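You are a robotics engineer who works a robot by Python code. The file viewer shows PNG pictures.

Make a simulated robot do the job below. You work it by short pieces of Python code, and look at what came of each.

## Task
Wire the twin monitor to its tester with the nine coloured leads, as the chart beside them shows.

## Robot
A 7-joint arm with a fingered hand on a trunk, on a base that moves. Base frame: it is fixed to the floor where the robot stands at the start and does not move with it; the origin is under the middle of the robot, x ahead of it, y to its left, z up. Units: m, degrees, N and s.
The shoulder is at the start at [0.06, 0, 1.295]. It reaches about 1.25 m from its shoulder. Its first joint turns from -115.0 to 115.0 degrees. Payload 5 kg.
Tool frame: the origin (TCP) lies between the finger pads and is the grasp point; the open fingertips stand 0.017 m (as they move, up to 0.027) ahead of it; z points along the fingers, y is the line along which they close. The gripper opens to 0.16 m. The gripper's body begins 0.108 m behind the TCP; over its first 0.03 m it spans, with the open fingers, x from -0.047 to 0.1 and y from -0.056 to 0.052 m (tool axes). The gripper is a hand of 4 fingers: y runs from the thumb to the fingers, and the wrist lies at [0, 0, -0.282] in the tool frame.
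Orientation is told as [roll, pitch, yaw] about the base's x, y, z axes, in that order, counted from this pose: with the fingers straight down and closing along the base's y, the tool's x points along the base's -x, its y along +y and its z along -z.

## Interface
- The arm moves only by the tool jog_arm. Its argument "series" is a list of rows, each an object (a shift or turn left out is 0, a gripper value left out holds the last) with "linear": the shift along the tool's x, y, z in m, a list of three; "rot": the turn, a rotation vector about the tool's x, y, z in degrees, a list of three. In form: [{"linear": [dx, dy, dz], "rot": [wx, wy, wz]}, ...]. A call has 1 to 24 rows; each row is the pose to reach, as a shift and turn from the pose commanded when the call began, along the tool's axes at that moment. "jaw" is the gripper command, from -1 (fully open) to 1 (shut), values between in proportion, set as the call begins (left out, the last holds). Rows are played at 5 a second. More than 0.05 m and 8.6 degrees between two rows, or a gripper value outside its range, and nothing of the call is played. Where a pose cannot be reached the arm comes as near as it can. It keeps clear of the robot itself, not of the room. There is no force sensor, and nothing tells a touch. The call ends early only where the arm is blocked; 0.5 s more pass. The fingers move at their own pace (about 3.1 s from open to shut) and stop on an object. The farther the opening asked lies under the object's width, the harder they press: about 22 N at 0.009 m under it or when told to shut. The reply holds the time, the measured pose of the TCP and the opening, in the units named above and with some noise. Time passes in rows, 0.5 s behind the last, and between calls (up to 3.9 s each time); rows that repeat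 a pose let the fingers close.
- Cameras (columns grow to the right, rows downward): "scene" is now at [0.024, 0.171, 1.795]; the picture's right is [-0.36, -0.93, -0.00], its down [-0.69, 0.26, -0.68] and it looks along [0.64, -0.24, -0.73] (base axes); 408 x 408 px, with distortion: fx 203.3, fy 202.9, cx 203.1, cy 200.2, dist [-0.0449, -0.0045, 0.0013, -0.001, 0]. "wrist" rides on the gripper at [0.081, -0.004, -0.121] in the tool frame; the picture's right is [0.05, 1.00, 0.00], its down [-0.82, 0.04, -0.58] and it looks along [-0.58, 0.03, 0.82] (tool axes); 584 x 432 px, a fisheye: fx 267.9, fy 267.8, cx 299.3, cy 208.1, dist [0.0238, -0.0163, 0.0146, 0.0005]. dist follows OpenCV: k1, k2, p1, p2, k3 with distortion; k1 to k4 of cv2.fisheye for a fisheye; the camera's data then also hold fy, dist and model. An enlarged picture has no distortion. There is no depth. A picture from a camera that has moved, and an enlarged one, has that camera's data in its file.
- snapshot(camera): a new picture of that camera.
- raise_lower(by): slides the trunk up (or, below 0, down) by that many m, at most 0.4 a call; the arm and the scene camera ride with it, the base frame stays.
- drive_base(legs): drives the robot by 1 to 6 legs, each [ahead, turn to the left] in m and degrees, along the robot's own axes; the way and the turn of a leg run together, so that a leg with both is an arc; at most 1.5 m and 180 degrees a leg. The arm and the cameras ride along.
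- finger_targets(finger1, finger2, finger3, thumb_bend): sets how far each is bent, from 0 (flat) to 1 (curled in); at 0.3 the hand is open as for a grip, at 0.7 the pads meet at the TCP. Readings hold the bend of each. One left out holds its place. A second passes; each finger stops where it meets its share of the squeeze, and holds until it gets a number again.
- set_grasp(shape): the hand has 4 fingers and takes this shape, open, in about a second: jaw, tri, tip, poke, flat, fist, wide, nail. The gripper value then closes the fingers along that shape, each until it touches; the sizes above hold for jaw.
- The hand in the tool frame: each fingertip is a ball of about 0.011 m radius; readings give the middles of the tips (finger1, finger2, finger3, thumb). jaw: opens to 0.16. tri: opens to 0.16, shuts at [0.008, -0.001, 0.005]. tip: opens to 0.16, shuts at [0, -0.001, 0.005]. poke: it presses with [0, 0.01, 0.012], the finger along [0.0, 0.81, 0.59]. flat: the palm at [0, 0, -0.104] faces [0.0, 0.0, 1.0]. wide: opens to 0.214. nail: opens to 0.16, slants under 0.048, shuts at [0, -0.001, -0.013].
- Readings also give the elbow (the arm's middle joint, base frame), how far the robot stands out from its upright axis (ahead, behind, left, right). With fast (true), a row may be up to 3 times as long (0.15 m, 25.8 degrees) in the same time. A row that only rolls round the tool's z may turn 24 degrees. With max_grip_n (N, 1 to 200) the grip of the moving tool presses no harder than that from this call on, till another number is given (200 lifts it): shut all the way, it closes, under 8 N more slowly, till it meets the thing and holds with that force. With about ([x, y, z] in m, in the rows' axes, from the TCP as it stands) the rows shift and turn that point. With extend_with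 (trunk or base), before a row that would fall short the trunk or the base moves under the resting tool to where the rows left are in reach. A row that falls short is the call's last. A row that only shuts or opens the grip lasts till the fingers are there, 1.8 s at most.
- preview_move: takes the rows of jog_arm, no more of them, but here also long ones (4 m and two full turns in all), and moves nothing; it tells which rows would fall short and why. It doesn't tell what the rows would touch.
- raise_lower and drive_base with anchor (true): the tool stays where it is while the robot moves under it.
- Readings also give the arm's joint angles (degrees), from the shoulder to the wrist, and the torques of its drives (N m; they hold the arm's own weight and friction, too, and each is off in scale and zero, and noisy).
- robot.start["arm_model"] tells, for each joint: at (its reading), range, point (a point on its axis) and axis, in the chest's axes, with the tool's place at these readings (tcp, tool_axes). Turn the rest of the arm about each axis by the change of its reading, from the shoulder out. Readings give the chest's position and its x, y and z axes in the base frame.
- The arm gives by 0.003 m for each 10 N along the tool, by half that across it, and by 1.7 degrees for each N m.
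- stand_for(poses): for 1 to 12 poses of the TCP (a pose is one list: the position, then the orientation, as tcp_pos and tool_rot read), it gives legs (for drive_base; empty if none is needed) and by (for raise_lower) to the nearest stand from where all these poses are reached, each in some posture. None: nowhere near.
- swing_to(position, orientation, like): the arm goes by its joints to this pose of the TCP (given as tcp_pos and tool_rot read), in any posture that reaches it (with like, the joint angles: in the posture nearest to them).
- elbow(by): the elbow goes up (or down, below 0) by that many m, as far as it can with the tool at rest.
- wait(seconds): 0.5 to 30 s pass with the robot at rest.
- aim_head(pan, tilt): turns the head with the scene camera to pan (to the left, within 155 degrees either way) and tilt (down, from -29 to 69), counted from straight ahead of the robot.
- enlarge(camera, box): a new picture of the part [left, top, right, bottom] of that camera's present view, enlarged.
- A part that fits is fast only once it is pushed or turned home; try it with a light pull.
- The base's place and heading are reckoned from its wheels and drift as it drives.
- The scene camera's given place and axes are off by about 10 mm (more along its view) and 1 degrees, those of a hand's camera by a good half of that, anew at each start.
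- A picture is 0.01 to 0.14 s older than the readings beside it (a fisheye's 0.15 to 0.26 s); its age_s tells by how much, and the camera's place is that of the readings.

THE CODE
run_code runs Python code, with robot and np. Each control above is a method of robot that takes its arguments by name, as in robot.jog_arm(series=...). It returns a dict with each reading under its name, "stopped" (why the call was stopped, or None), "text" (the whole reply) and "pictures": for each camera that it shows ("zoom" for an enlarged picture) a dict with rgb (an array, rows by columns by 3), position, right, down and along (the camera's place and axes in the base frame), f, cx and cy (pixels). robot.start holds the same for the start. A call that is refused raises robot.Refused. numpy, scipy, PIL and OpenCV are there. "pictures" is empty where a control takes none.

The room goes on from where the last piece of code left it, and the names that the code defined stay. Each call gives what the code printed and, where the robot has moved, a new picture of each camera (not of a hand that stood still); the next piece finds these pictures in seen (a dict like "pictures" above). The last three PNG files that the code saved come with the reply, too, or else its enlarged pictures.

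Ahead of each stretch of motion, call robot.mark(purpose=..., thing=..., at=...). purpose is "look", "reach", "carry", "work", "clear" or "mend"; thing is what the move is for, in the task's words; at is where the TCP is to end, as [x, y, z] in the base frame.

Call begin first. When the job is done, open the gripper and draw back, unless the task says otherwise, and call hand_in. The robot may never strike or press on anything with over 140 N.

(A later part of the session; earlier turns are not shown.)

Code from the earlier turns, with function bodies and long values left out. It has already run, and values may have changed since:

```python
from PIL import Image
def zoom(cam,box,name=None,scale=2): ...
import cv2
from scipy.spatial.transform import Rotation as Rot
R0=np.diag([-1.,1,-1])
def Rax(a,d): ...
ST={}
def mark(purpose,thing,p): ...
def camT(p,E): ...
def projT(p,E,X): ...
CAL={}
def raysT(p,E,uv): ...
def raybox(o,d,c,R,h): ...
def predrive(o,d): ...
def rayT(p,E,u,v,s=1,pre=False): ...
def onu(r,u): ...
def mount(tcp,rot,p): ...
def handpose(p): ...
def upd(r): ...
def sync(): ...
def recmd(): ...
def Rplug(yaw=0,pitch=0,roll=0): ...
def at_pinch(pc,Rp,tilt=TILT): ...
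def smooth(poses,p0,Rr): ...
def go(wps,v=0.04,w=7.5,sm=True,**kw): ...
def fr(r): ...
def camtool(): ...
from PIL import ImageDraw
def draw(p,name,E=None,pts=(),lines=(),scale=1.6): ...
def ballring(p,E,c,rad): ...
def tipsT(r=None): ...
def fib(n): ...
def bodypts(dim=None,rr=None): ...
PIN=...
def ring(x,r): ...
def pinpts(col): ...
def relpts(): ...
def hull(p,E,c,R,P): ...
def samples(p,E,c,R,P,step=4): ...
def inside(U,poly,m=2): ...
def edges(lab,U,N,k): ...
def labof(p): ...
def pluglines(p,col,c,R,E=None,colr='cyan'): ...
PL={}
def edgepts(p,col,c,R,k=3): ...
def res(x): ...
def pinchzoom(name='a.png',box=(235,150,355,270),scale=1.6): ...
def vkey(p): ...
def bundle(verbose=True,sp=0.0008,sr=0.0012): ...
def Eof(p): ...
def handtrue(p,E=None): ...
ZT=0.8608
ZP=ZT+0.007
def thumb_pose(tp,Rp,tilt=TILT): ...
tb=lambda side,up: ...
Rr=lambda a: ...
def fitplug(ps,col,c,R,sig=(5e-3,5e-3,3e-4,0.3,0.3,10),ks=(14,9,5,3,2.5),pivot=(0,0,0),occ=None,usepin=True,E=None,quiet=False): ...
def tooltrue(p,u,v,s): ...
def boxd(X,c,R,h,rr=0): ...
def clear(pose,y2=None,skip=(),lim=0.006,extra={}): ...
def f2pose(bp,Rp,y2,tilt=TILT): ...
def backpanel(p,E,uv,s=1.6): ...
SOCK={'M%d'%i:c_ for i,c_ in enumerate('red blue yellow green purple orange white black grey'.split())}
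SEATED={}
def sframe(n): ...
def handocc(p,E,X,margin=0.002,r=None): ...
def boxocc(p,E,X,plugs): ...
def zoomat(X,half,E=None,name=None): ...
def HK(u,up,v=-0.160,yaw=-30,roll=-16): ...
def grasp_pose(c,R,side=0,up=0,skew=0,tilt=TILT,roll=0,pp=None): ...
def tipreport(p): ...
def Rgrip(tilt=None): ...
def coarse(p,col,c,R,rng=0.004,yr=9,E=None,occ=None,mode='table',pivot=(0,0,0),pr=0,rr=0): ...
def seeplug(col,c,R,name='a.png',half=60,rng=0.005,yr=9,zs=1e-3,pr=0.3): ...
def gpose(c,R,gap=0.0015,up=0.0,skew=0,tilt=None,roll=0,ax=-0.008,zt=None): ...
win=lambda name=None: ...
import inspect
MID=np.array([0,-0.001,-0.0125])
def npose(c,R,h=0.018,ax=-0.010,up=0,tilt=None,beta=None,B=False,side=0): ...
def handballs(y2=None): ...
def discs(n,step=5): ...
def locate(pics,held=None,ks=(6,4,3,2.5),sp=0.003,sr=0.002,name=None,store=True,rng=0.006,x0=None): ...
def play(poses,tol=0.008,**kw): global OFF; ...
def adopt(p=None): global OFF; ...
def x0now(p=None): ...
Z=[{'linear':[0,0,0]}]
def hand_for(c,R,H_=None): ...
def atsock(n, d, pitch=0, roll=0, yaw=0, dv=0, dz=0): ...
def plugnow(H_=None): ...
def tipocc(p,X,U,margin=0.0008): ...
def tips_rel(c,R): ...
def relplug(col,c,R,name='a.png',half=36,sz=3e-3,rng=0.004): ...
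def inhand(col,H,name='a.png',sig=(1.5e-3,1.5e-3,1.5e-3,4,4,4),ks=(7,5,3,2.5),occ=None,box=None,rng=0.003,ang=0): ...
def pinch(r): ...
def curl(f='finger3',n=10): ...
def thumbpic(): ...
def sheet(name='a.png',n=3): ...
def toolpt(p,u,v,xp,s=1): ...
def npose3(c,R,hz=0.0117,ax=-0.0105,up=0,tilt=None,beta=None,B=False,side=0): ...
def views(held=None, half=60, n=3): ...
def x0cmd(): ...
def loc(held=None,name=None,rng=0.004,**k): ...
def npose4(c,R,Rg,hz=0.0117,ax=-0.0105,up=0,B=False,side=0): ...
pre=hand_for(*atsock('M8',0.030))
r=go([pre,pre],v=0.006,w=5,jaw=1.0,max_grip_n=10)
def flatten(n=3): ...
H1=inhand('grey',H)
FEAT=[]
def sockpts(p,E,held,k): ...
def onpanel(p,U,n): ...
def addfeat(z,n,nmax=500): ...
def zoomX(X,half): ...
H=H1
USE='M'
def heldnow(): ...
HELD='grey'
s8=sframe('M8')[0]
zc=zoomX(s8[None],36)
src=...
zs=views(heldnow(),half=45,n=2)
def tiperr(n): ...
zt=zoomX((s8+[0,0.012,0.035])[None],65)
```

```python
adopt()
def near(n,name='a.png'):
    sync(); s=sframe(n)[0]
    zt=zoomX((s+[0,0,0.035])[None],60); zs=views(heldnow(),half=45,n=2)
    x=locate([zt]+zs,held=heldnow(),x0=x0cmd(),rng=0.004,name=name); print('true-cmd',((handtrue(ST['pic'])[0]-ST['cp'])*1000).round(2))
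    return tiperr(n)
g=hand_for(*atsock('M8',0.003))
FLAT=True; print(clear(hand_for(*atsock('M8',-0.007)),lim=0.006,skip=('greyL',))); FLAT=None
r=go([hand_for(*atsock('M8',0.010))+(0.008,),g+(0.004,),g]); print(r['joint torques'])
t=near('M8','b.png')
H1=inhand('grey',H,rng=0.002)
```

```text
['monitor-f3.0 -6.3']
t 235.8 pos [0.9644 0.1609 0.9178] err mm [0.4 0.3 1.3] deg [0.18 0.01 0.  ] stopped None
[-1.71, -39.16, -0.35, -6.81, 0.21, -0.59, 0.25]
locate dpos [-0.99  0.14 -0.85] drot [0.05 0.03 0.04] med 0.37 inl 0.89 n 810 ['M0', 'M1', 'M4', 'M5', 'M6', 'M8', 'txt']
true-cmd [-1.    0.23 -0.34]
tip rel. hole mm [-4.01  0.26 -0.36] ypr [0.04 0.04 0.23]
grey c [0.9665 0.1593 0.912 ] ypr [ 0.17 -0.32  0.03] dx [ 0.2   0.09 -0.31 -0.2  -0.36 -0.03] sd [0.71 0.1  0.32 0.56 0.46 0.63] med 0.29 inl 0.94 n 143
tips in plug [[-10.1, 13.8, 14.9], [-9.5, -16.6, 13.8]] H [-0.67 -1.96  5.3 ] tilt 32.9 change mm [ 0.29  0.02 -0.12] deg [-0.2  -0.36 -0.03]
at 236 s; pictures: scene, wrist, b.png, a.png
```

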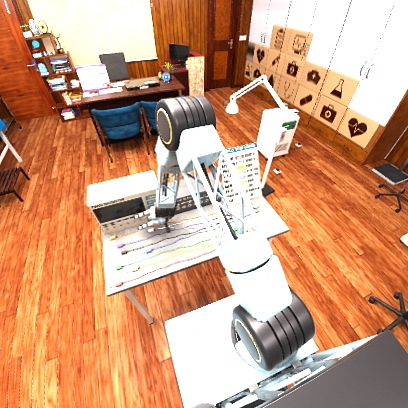

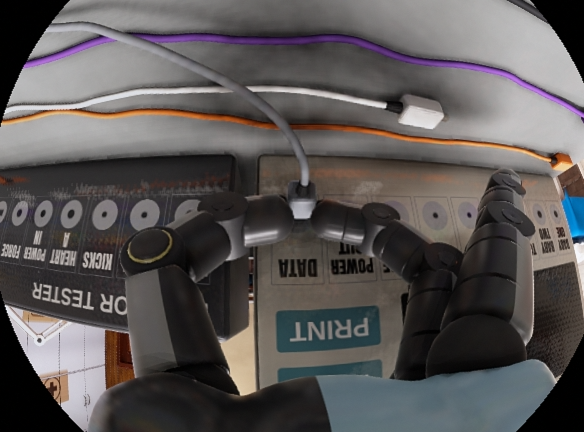

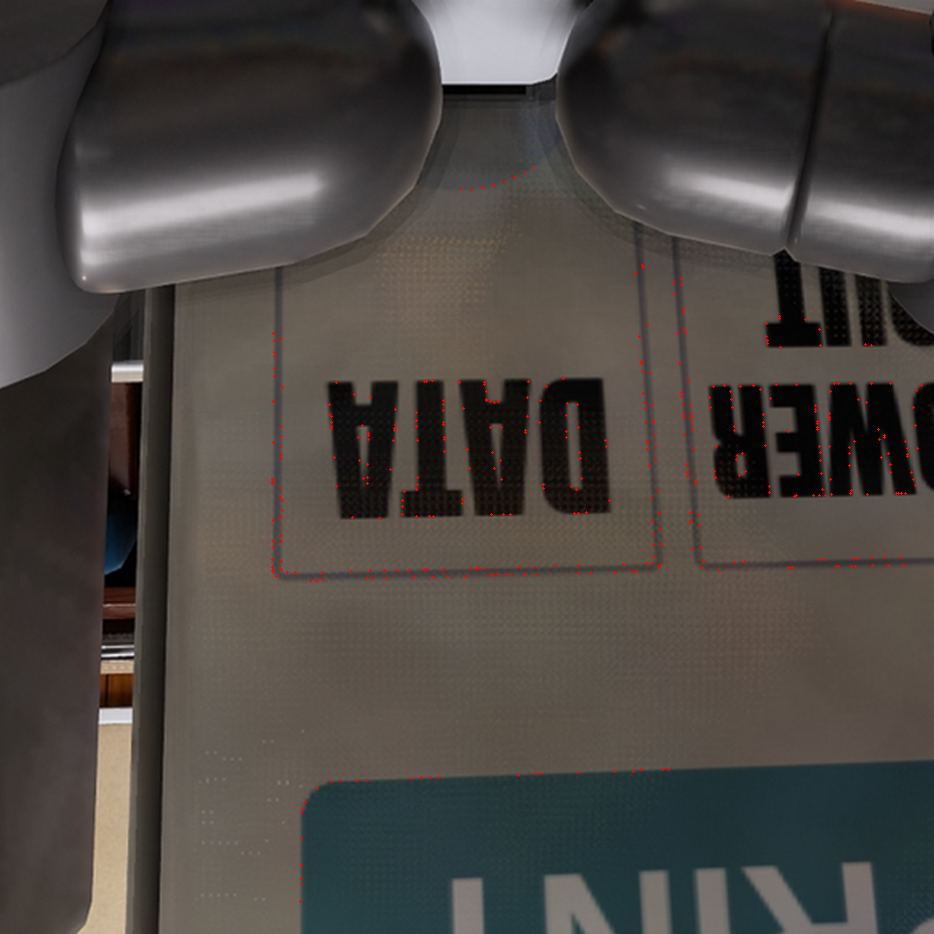

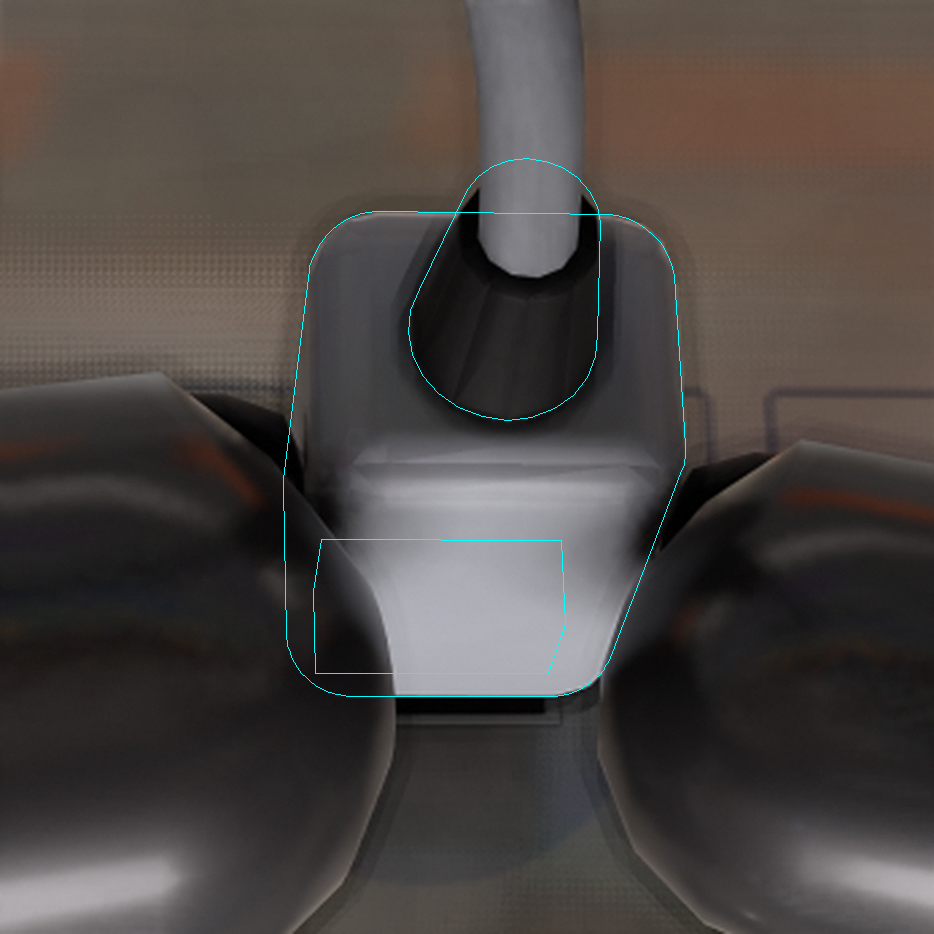

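```python
H=H1; adopt()
def f3gap(pose,n,i=2):
    s,Rs=sframe(n); t=np.array(ST['r']['fingertips'][i]); return round(((s-(pose[0]+pose[1]@t))@Rs[:,0]-0.011)*1000,1)
kw=dict(yaw=3.3,pitch=-1,dv=0.0002,dz=0.0001)
print('finger gap seated',f3gap(hand_for(*atsock('M8',-0.007,**kw)),'M8'))
mark('work','grey lead into DATA',hand_for(*atsock('M8',-0.007,**kw))[0])
g=hand_for(*atsock('M8',-0.0075,**kw))
r=go([hand_for(*atsock('M8',0.002,**kw))+(0.002,),g+(0.002,),g],w=2); fr(r); print(r['joint torques'])
t=near('M8',None)
H1=inhand('grey',H,rng=0.002); H=H1; t=tiperr('M8')
```

```text
finger gap seated 1.1
t 237.7 pos [0.9744 0.1588 0.9153] err mm [ 0.4 -1.1 -1.1] deg [-0.04 -0.02 -0.16] stopped None
t 237.7 [0.04, 0.73, 0.0, 0.58] [[29.7, 120.2, -11.1], [-0.2, 13.0, -11.8], [-30.4, 124.9, -15.3], [-1.2, -18.5, -13.9]] 0.127
[-0.95, -40.61, 1.21, -9.19, 0.09, -0.95, 0.15]
locate dpos [-1.07  1.33  0.15] drot [ 0.19 -0.01 -0.06] med 0.41 inl 0.90 n 775 ['M0', 'M1', 'M4', 'M5', 'M6', 'M8', 'txt']
true-cmd [0.4  0.02 0.03]
tip rel. hole mm [7.88 0.57 0.27] ypr [ 3.08 -1.03  0.15]
grey c [0.9766 0.1592 0.9104] ypr [ 1.49 -1.84  1.9 ] dx [-0.51 -0.52 -0.14  1.71 -0.84 -1.74] sd [1.22 0.16 0.6  1.31 1.44 0.57] med 0.81 inl 0.65 n 186
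tips in plug [[-8.8, 13.2, 16.6], [-7.2, -18.3, 18.0]] H [ 1.59 -1.18  6.15] tilt 32.0 change mm [-1.46  0.85 -1.89] deg [ 1.71 -0.84 -1.74]
tip rel. hole mm [ 6.43  0.7  -1.34] ypr [ 1.32 -1.84  1.9 ]
at 238 s; pictures: scene, wrist, a.png
```

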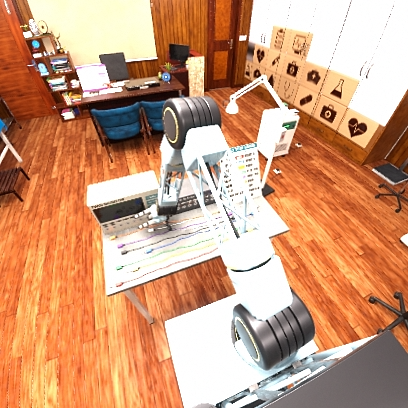

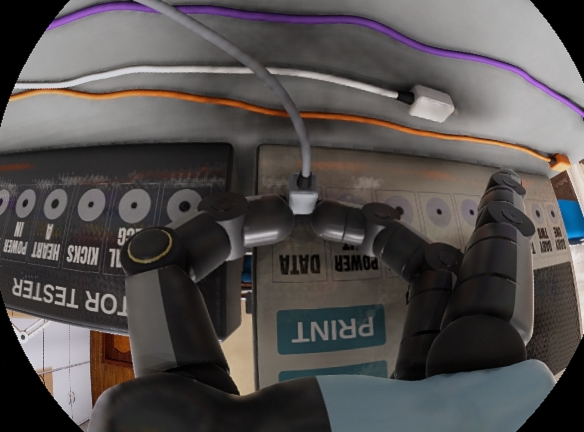

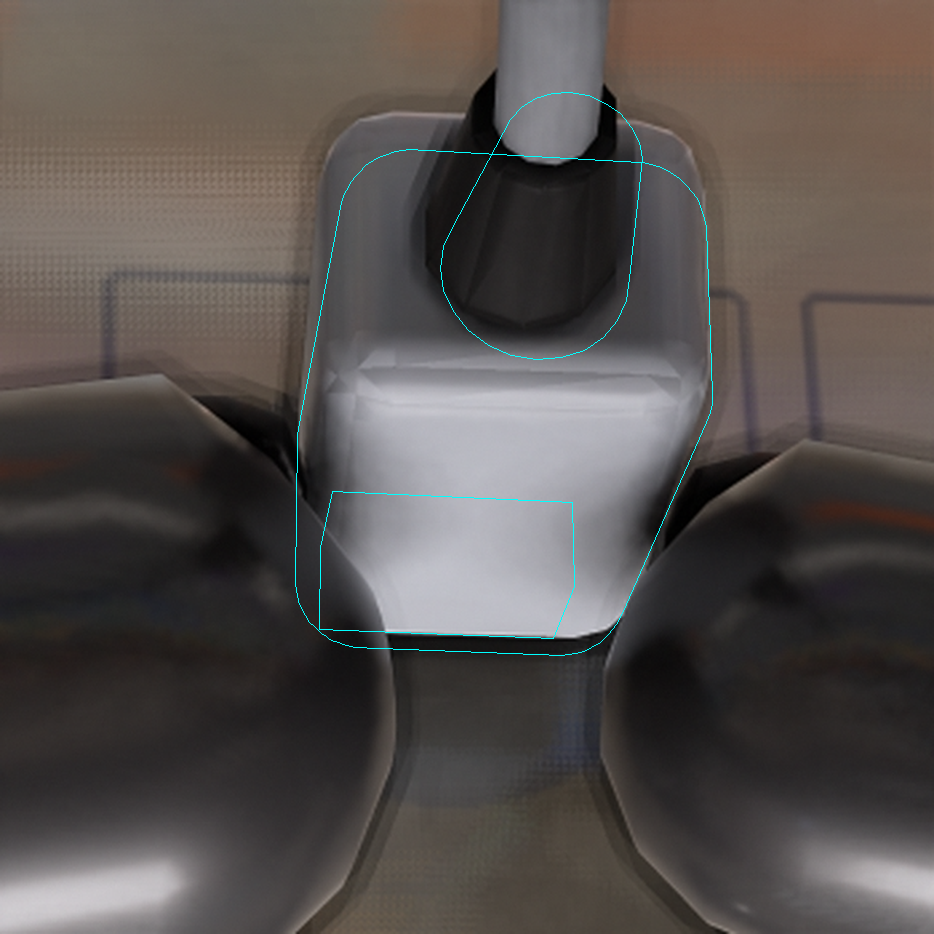

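```python
Hs=(np.array([-0.00067,-0.00196,0.0053]),None)
z=zoom('wrist',[268,163,340,235])
s,Rs=sframe('M8')
cg,Rg=atsock('M8',-0.001,yaw=3,pitch=-2)
c1,R1=coarse(z,'grey',cg,Rg,rng=0.002,yr=3,mode='air',occ=tipocc,pr=4,rr=0)
c1,R1=fitplug(z,'grey',c1,R1,sig=(3e-3,2e-3,2e-3,4,4,4),ks=(7,5,3,2.5),usepin=False,occ=tipocc)
draw(z,'a.png',E=Eof(z),lines=pluglines(z,'grey',c1,R1,E=Eof(z))+[(discs('M8')[0][0],'red')],pts=[(discs('M8')[1][0],'red')])
hp,hR=handtrue(ST['pic']); H=((c1-hp)@hR,hR.T@R1); tiperr('M8'); tips_rel(c1,R1)
zoom('scene',[140,190,208,258],'b.png',2.2)
```

```text
grey c [0.9704 0.1581 0.9118] ypr [ 4.   -1.72  1.83] dx [-0.7  -0.47  0.23  1.87  0.25 -2.17] sd [0.51 0.04 0.26 0.4  0.35 0.21] med 0.19 inl 0.96 n 206
tip rel. hole mm [0.16 0.51 0.04] ypr [ 3.83 -1.72  1.83]
tips in plug: f2 [-2.1 14.2 14.9] th [ -1.8 -17.3  16.3] mid [-1.9 -1.6 15.6] f1 [-28.8 121.4   1.4]
at 238 s; pictures: a.png, b.png
```

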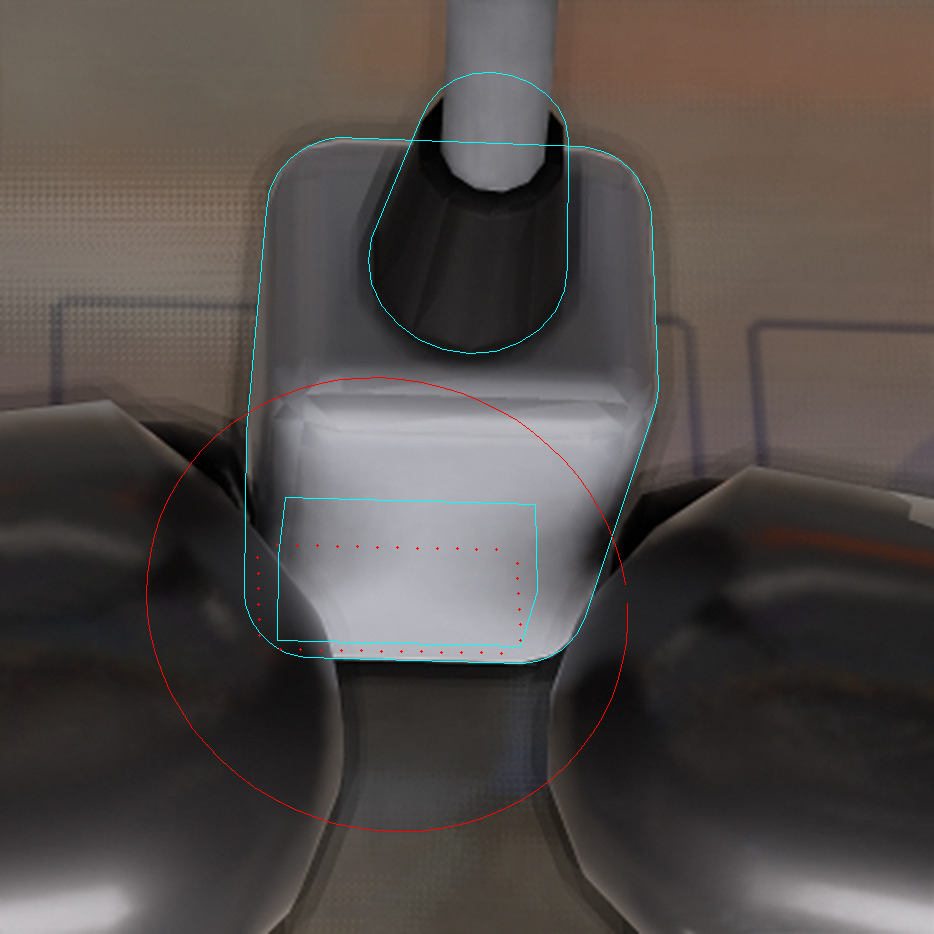

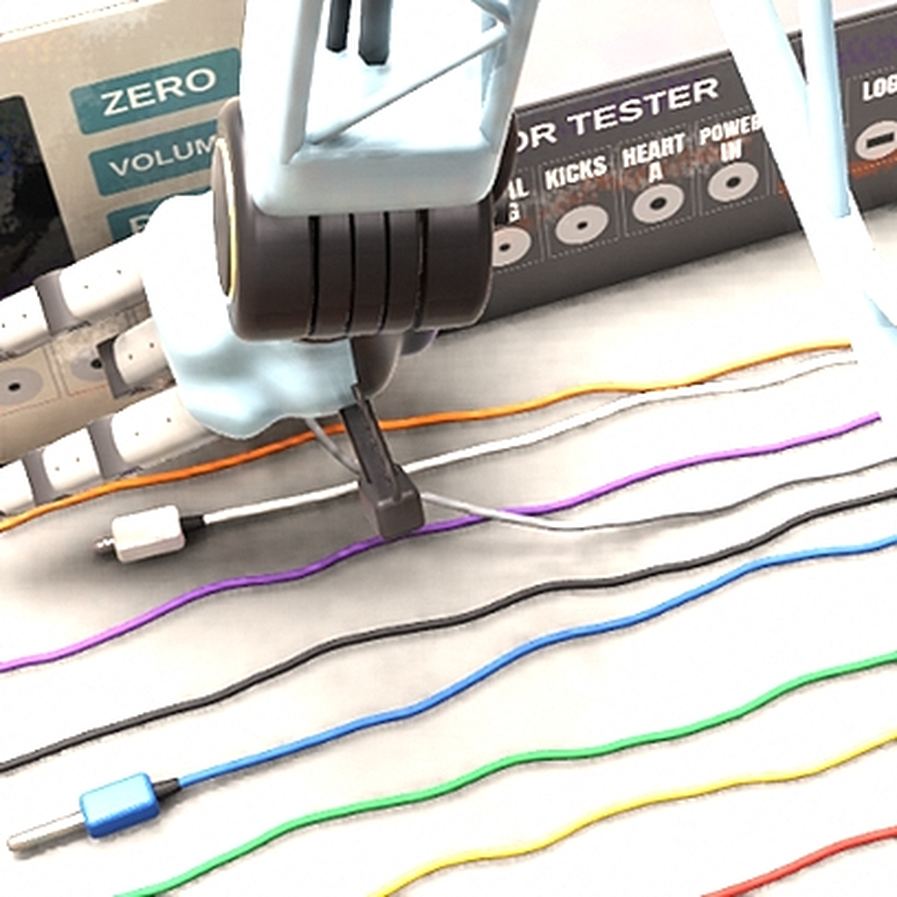

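```python
def atsock(n,d,pitch=0,roll=0,yaw=0,dv=0,dz=0):
    s,Rs=sframe(n); Rp=Rs@Rplug(yaw,pitch,roll); L=PIN[SOCK[n]][0]
    return s+Rs@np.array([-d,dv,dz])-Rp[:,0]*(0.014+L),Rp
def look(n,name='a.png',rng=0.002,ang=0):
    global H
    sync(); s=sframe(n)[0]
    zt=zoomX((s+[0,0,0.035])[None],60); zs=views(heldnow(),half=45,n=2)
    locate([zt]+zs,held=heldnow(),x0=x0cmd(),rng=0.004); print('true-cmd',((handtrue(ST['pic'])[0]-ST['cp'])*1000).round(2))
    H=inhand(HELD,H,name=None,rng=rng,ang=ang,sig=(2e-3,1.5e-3,1.5e-3,3,3,3)); z=ST['z']; c_,R_=plugnow()
    if name: draw(z,name,E=Eof(z),lines=pluglines(z,HELD,c_,R_,E=Eof(z))+[(discs(n)[0][0],'red')],pts=[(discs(n)[-1][0],'red')])
    print('finger gap',f3gap(handtrue(ST['pic']),n,FRONT)); return tiperr(n)
FRONT=2
adopt()
kw=dict(yaw=3.3,pitch=-4,dv=-0.0002,dz=0.0)
mark('mend','grey lead into DATA',hand_for(*atsock('M8',0.002,**kw))[0])
b=(ST['cp']+[-0.003,0,0],ST['cR']); g=hand_for(*atsock('M8',0.002,**kw))
r=go([b+(0.003,),g,g],v=0.002,w=2); fr(r); print(r['joint torques'])
t=look('M8')
```

```text
t 239.1 pos [0.971  0.1598 0.9154] err mm [-1.1  0.4 -0.3] deg [-0.46 -0.19  0.38] stopped None
t 239.1 [0.04, 0.73, 0.0, 0.58] [[29.7, 120.2, -11.1], [-0.2, 13.0, -11.8], [-30.4, 124.9, -15.3], [-1.2, -18.5, -13.9]] 0.127
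[-1.51, -40.7, -0.29, -7.39, 0.17, -0.72, 0.16]
locate dpos [-0.19  0.66  0.15] drot [0.12 0.04 0.06] med 0.41 inl 0.90 n 770 ['M0', 'M1', 'M4', 'M5', 'M6', 'M8', 'txt']
true-cmd [-0.34 -0.07 -0.44]
grey c [0.9676 0.1574 0.9103] ypr [ 4.39 -4.21  0.09] dx [-0.36 -0.   -0.07  0.47 -0.08  0.46] sd [0.48 0.05 0.24 0.38 0.34 0.2 ] med 0.26 inl 0.97 n 212
tips in plug [[-1.5, 14.4, 15.0], [-1.5, -17.2, 16.6]] H [ 6.45 -1.68  1.35] tilt 32.2 change mm [-0.42 -0.01 -0.19] deg [ 0.47 -0.08  0.46]
finger gap 3.5
tip rel. hole mm [-2.74 -0.02 -0.58] ypr [ 4.22 -4.21  0.09]
at 239 s; pictures: scene, wrist, a.png
```

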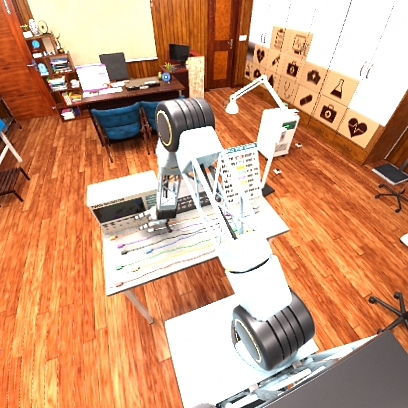

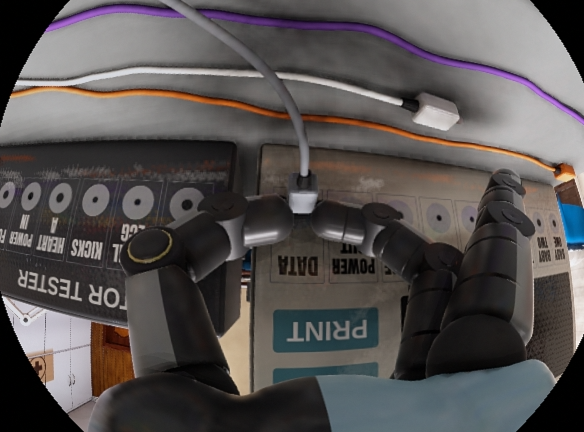

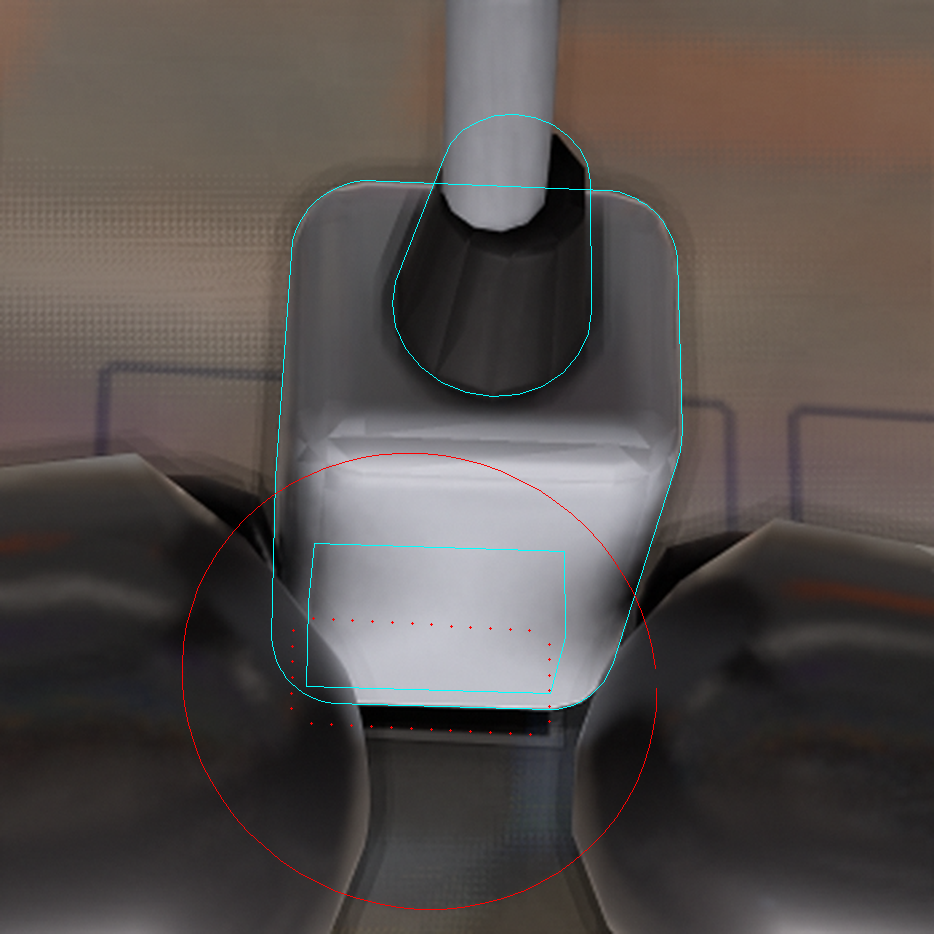

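```python
adopt()
kw=dict(yaw=4.4,pitch=-4.2,dv=-0.0001,dz=0.0003)
mark('work','grey lead into DATA',hand_for(*atsock('M8',-0.007,**kw))[0])
g=hand_for(*atsock('M8',-0.002,**kw))
r=go([hand_for(*atsock('M8',0.001,**kw)),g,g],v=0.0012,w=2); fr(r); print(r['joint torques'])
t=look('M8')
```

```text
t 240.5 pos [0.9763 0.1591 0.9172] err mm [-0.2 -0.1  1. ] deg [-0.02 -0.08 -0.14] stopped None
t 240.5 [0.04, 0.73, 0.0, 0.58] [[29.7, 120.2, -11.1], [-0.2, 13.0, -11.8], [-30.4, 124.9, -15.3], [-1.2, -18.5, -13.9]] 0.1269
[-0.63, -40.42, -0.81, -9.63, 0.09, -1.37, 0.27]
locate dpos [ 0.11  0.88 -0.28] drot [0.12 0.02 0.03] med 0.42 inl 0.89 n 779 ['M0', 'M1', 'M4', 'M5', 'M6', 'M8', 'txt']
true-cmd [ 0.15 -1.    0.82]
grey c [0.9708 0.1573 0.9113] ypr [ 4.61 -2.51  0.68] dx [-1.03 -0.1   0.41  0.73  1.77  0.15] sd [0.56 0.06 0.29 0.37 0.37 0.25] med 0.33 inl 0.93 n 224
tips in plug [[-0.3, 13.4, 15.4], [-0.5, -18.1, 17.4]] H [ 8.14 -0.55  1.01] tilt 34.0 change mm [-1.63  1.12 -0.59] deg [0.73 1.77 0.15]
finger gap -1.2
tip rel. hole mm [ 0.53 -0.08 -0.21] ypr [ 4.44 -2.51  0.68]
at 241 s; pictures: scene, wrist, a.png
```

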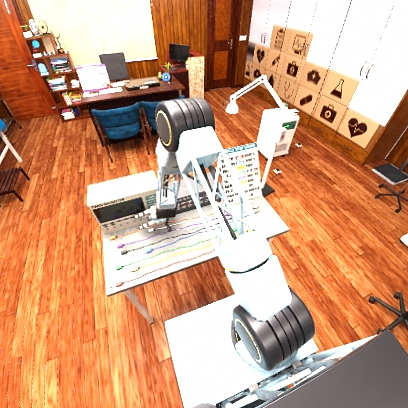

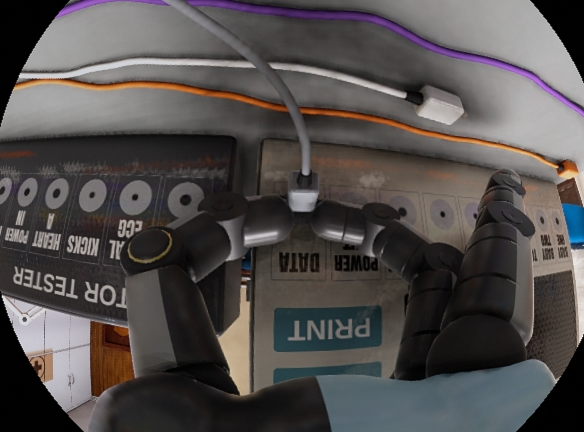

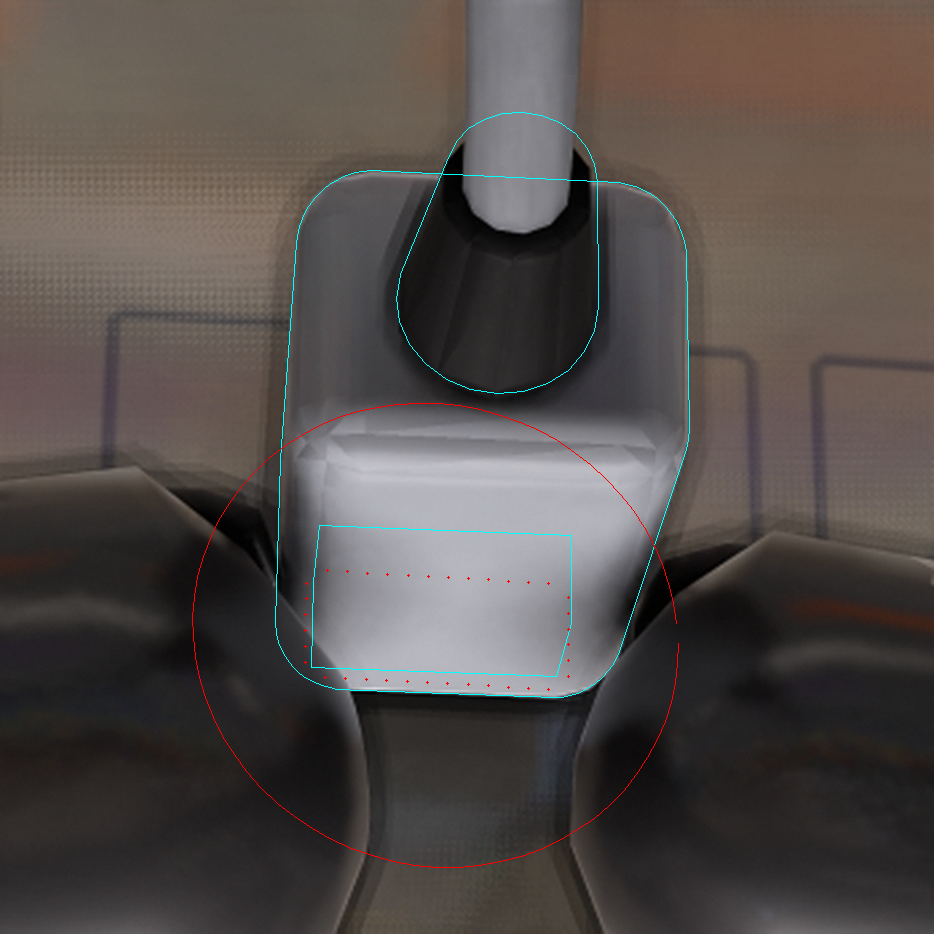

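```python
def ortho(pics,u0,u1,v0,v1,name='a.png',res=0.0004,z=None,marks=()):
    z=ZT+0.002 if z is None else z
    us=np.arange(u1,u0,-res); vs=np.arange(v1,v0,-res); V,U=np.meshgrid(vs,us); X=np.c_[U.ravel(),V.ravel(),np.full(U.size,z)]
    out=np.zeros(U.shape+(3,),'uint8')
    for p in pics:
        E=CAL['Es'] if p['position'][2]>1.6 else Eof(p); uv=projT(p,E,X).astype('f4'); o,Rc=camT(p,E); Hh,W=p['rgb'].shape[:2]
        ok=(uv[:,0]>0)&(uv[:,0]<W-1)&(uv[:,1]>0)&(uv[:,1]<Hh-1)&(((X-o)@Rc)[:,2]>0)
        if p.get('model')=='fisheye': ok&=np.hypot(uv[:,0]-p['cx'],uv[:,1]-p['cy'])<295
        im=cv2.remap(p['rgb'],uv[:,0].reshape(U.shape),uv[:,1].reshape(U.shape),cv2.INTER_CUBIC); m=ok.reshape(U.shape); out[m]=im[m]
    im=Image.fromarray(out); d=ImageDraw.Draw(im); P=lambda u,v:((v1-v)/res,(u1-u)/res)
    for u in np.arange(np.ceil(u0/0.05)*0.05,u1,0.05):
        for v in np.arange(np.ceil(v0/0.05)*0.05,v1,0.05):
            x,y=P(u,v); d.line([x-4,y,x+4,y],fill='magenta'); d.line([x,y-4,x,y+4],fill='magenta')
        d.text((2,P(u,0)[1]-5),'%.2f'%u,fill='magenta')
    for v in np.arange(np.ceil(v0/0.05)*0.05,v1,0.05): d.text((P(0,v)[0]-10,2),'%.2f'%v,fill='magenta')
    for q,rad,col in marks:
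        x,y=P(q[0],q[1]); d.ellipse([x-rad/res,y-rad/res,x+rad/res,y+rad/res],outline=col)
    im.save(name)
b1=hand_for(*atsock('M8',0.02,yaw=4,pitch=-2)); b2=hand_for(np.array([0.885,0.155,0.912]),Rplug(15,0,0))
mark('mend','grey lead, monitor end',b2[0])
r=go([b1+(0.008,),b2,b2],v=0.015,w=4); fr(r)
FEAT_M8=FEAT; x=loc(heldnow())
ortho([ST['pic']],0.76,0.98,0.0,0.40)
```

```text
t 243.1 pos [0.8922 0.1569 0.9164] err mm [ 1.4 -0.2 -1. ] deg [ 0.17  0.23 -0.58] stopped None
t 243.1 [0.08, 0.73, 0.0, 0.58] [[29.9, 115.8, -6.7], [-0.2, 13.0, -11.8], [-30.4, 124.9, -15.3], [-1.2, -18.5, -13.9]] 0.123
locate dpos [-0.07  0.75  2.12] drot [0.1  0.02 0.06] med 0.19 inl 0.95 n 681 ['M1', 'M2', 'M6', 'M7', 'M8', 'txt']
  true-cmd [ 1.53 -0.17  1.04]
at 243 s; pictures: scene, wrist, a.png
```

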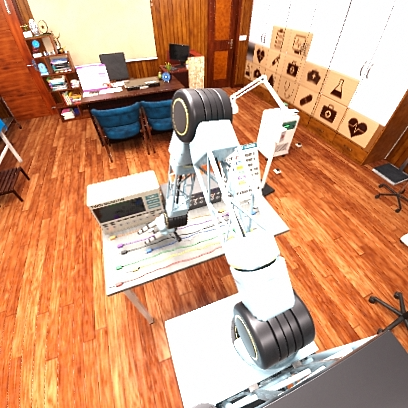

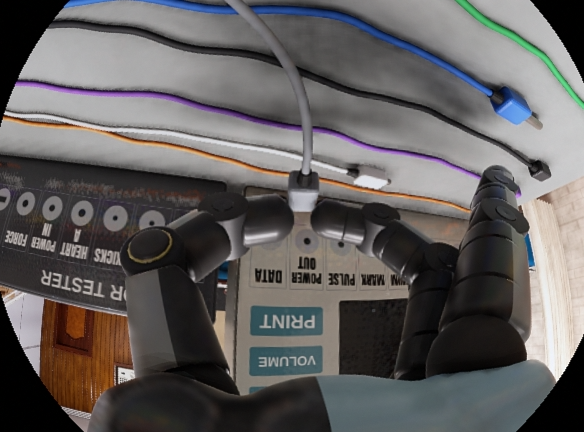

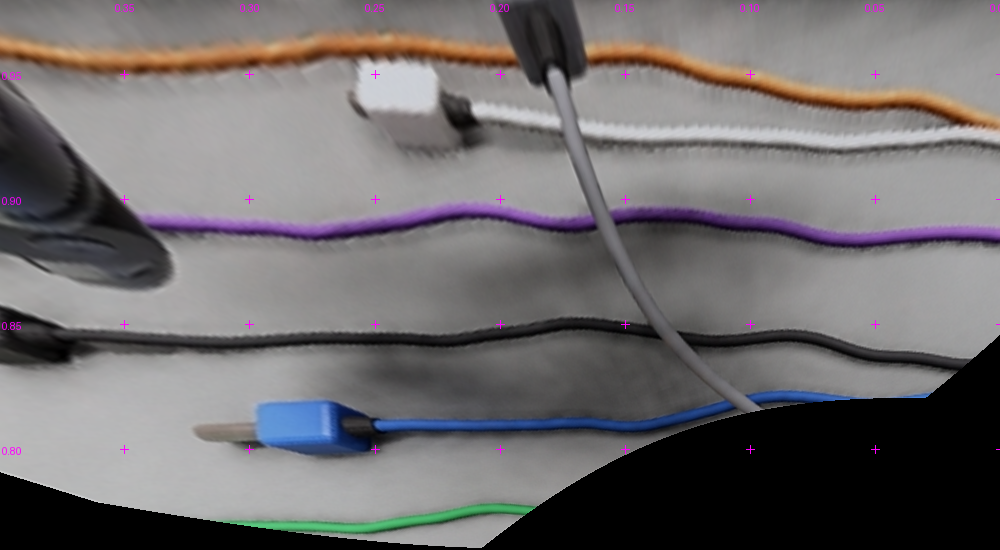

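```python
adopt()
cd=np.array([0.873,0.125,ZP+0.0006]); Rd=Rplug(30,0,4)
g=hand_for(cd+[0,0,-0.0012],Rd); print(clear(g,lim=0.004,skip=('greyL',)))
mark('mend','grey lead, monitor end',g[0])
r=go([hand_for(cd+[0,0,0.015],Rd)+(0.014,),g+(0.005,),g],w=5); fr(r); print(r['joint torques'])
r=upd(robot.jog_arm(series=Z*2,jaw=0.675)); fr(r)
zoom('wrist',[230,130,380,280],'b.png',1.4)
def ppose(c,R,hz=0.0078,ax=-0.008,up=0,tilt=25,beta=-4,skew=5.5,B=False):
    Rh=R@Rax('z',-skew if B else skew)@Rax('y',-tilt)@R0@(Rax('z',180) if B else np.eye(3))@Rax('x',beta)
    return c+R@np.array([ax,0,hz])+[0,0,up]-Rh@MID,Rh
c=np.array([0.873,0.125,ZP]); R=Rplug(30)
hov=ppose(c,R,up=0.022)
r=go([(ST['cp']+[0,0,0.012],ST['cR']),hov,hov],v=0.008,w=5); fr(r)
x=loc()
c,R=seeplug('grey',c,R,'a.png',half=40,zs=1e-3,yr=15,rng=0.008,pr=2)
```

```text
[]
t 245.3 pos [0.8784 0.1288 0.8748] err mm [0.2 0.6 2.2] deg [-0.01 -0.32  0.09] stopped None
t 245.3 [0.08, 0.73, 0.0, 0.58] [[29.9, 115.8, -6.7], [-0.2, 13.0, -11.8], [-30.4, 124.9, -15.3], [-1.2, -18.5, -13.9]] 0.1229
[-0.27, -37.69, 3.15, -3.9, 0.15, -0.46, 0.27]
t 247.1 [0.0, 0.69, 0.02, 0.54] [[29.4, 126.6, -16.5], [0.4, 22.9, -10.7], [-29.9, 122.9, -12.5], [-0.3, -26.0, -13.9]] 0.0253
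t 248.7 pos [0.8689 0.1263 0.8884] err mm [-0.3  0.7  2.1] deg [-0.12 -0.44  0.18] stopped None
t 248.7 [0.02, 0.69, 0.02, 0.54] [[30.4, 122.6, -12.3], [0.4, 22.9, -10.7], [-29.9, 122.9, -12.5], [-0.3, -26.0, -13.9]] 0.0255
locate dpos [-0.31 -0.86 -0.56] drot [ 0.45 -0.06 -0.13] med 0.30 inl 1.00 n 2267 ['M0', 'M1', 'M2', 'M3', 'M4', 'M5', 'M6', 'M7', 'M8', 'txt']
  true-cmd [-0.19 -0.74  0.16]
grey c [0.8726 0.1246 0.8681] ypr [25.53  0.17  0.  ] dx [-0.6   0.    0.31  0.    0.17  1.53] sd [0.42 0.14 0.33 0.47 0.5  0.2 ] med 0.28 inl 0.92 n 273
at 249 s; pictures: scene, wrist, b.png, a.png
```

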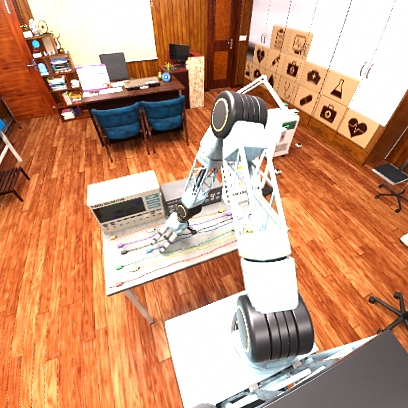

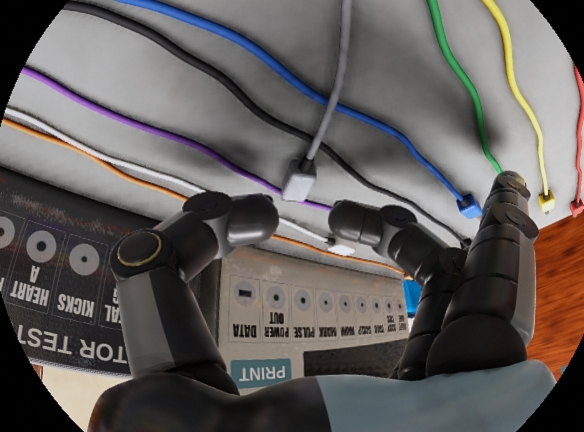

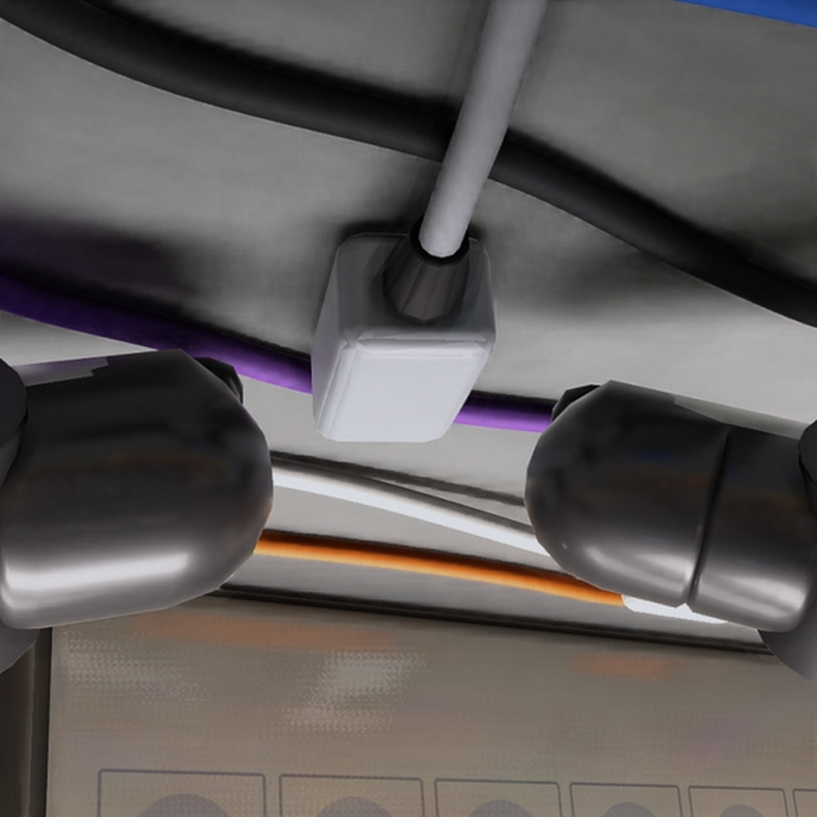

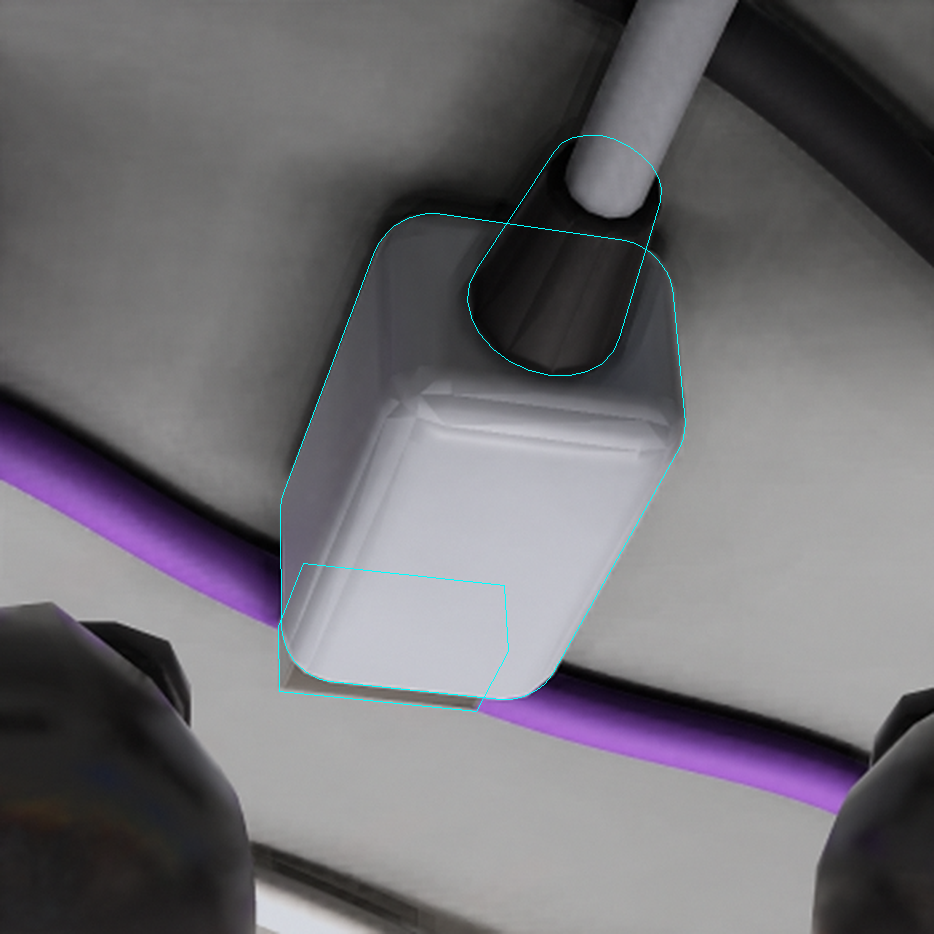

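```python
R=Rplug(25.5); c=np.array([c[0],c[1],ZP]); PL['greyL']=(c,R); adopt()
kw=dict(beta=-5,skew=5)
g=ppose(c,R,up=-0.0020,**kw); print(clear(ppose(c,R,**kw),lim=0.008))
mark('mend','grey lead, monitor end',g[0])
r=go([ppose(c,R,up=0.007,**kw)+(0.01,),g+(0.005,),g],w=4); fr(r); print(r['joint torques'])
CAL['dv'][vkey(ST['pic'])]=x0cmd()
c2,R2=relplug('grey',c,R); q=tips_rel(c2,R2)
```

```text
['table-th.0 1.2', 'greyL-th.0 4.2']
t 250.3 pos [0.8703 0.125  0.863 ] err mm [ 1.6 -0.6  0.6] deg [-0.39  0.37  0.17] stopped None
t 250.3 [0.01, 0.69, 0.02, 0.54] [[29.8, 124.3, -13.6], [0.4, 22.9, -10.7], [-29.9, 122.9, -12.5], [-0.3, -26.0, -13.9]] 0.0256
[-1.74, -35.95, 2.45, -4.78, 0.28, 0.1, 0.15]
grey c [0.8721 0.1239 0.867 ] ypr [25.3   0.19  0.06] dx [-0.3  -0.02  0.09  0.06  0.19 -0.2 ] sd [0.32 0.07 0.19 0.33 0.34 0.14] med 0.43 inl 0.90 n 318
tips in plug: f2 [-9.9 24.3  6.6] th [ -4.3 -24.4   6.1] mid [-7.1 -0.   6.4] f1 [-50.9 121.6   4.6]
at 250 s; pictures: scene, wrist, a.png
```

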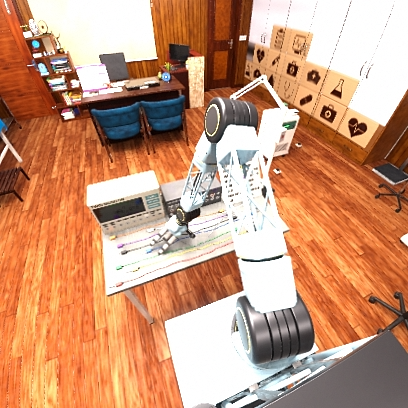

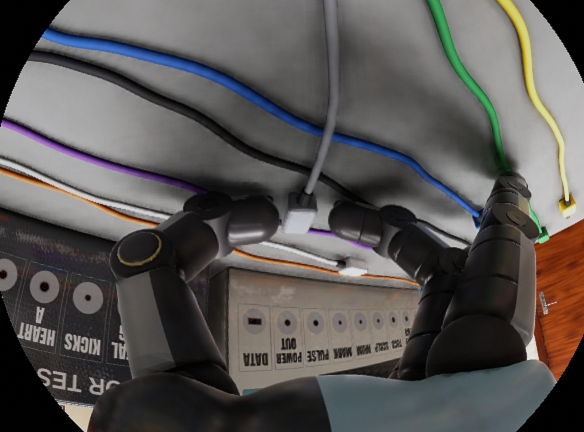

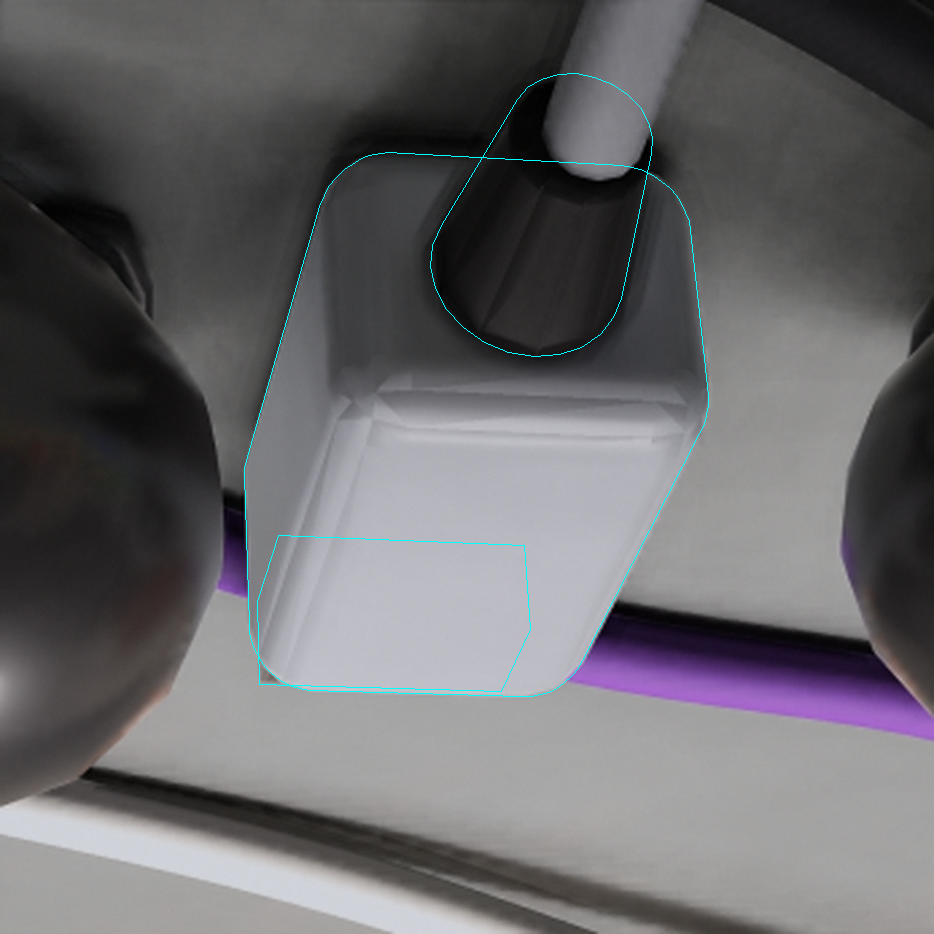

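```python
hp,hR=handtrue(ST['pic']); H0=((c2-hp)@hR,hR.T@R2)
r=upd(robot.jog_arm(series=Z*5,jaw=1.0,max_grip_n=5)); fr(r); print(r['joint torques'])
CAL['dv'][vkey(ST['pic'])]=x0cmd()
Hc=inhand('grey',H0,name='b.png',ang=1)
p0=ST['cp'].copy();Rh=ST['cR'].copy()
mark('carry','grey lead, monitor end',p0+[0,0,0.024])
r=go([(p0+[0,0,0.024],Rh,0.008),(p0+[0,0,0.024],Rh)]); fr(r)
H=inhand('grey',Hc,ang=1,rng=0.004)
```

```text
t 252.3 [0.05, 0.73, 0.21, 0.57] [[30.1, 120.2, -9.6], [0.1, 13.9, -11.7], [-30.4, 101.4, 0.9], [0.4, -21.3, -13.9]] 0.0111
[0.8, -36.05, 1.31, -6.45, 0.14, -0.19, -0.04]
grey c [0.8724 0.1242 0.8675] ypr [25.55  0.39  2.72] dx [ 0.03  0.03 -0.06  1.82 -0.09  0.2 ] sd [0.68 0.17 0.41 0.64 0.63 0.24] med 0.26 inl 0.97 n 150
tips in plug [[-9.2, 15.3, 5.9], [-5.9, -19.8, 6.3]] H [-4.29 -2.72 -3.97] tilt 24.1 change mm [0.35 0.19 0.56] deg [ 1.82 -0.09  0.2 ]
t 253.7 pos [0.8689 0.1259 0.8871] err mm [0.1 0.2 0.7] deg [-0.36  0.21  0.17] stopped None
t 253.7 [0.09, 0.73, 0.15, 0.57] [[29.8, 114.8, -7.0], [0.0, 15.2, -11.5], [-29.7, 109.0, -3.1], [0.4, -21.3, -13.9]] 0.0108
grey c [0.8728 0.1251 0.8916] ypr [25.28 -0.11  1.15] dx [ 0.47  0.14 -0.3  -0.69 -0.06 -0.21] sd [0.53 0.13 0.32 0.55 0.47 0.28] med 0.25 inl 0.92 n 160
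tips in plug [[-9.7, 16.5, 6.5], [-6.3, -19.9, 6.5]] H [-4.49 -2.8  -3.41] tilt 24.0 change mm [ 0.43 -0.   -0.43] deg [-0.69 -0.06 -0.21]
at 254 s; pictures: scene, wrist, b.png, a.png
```

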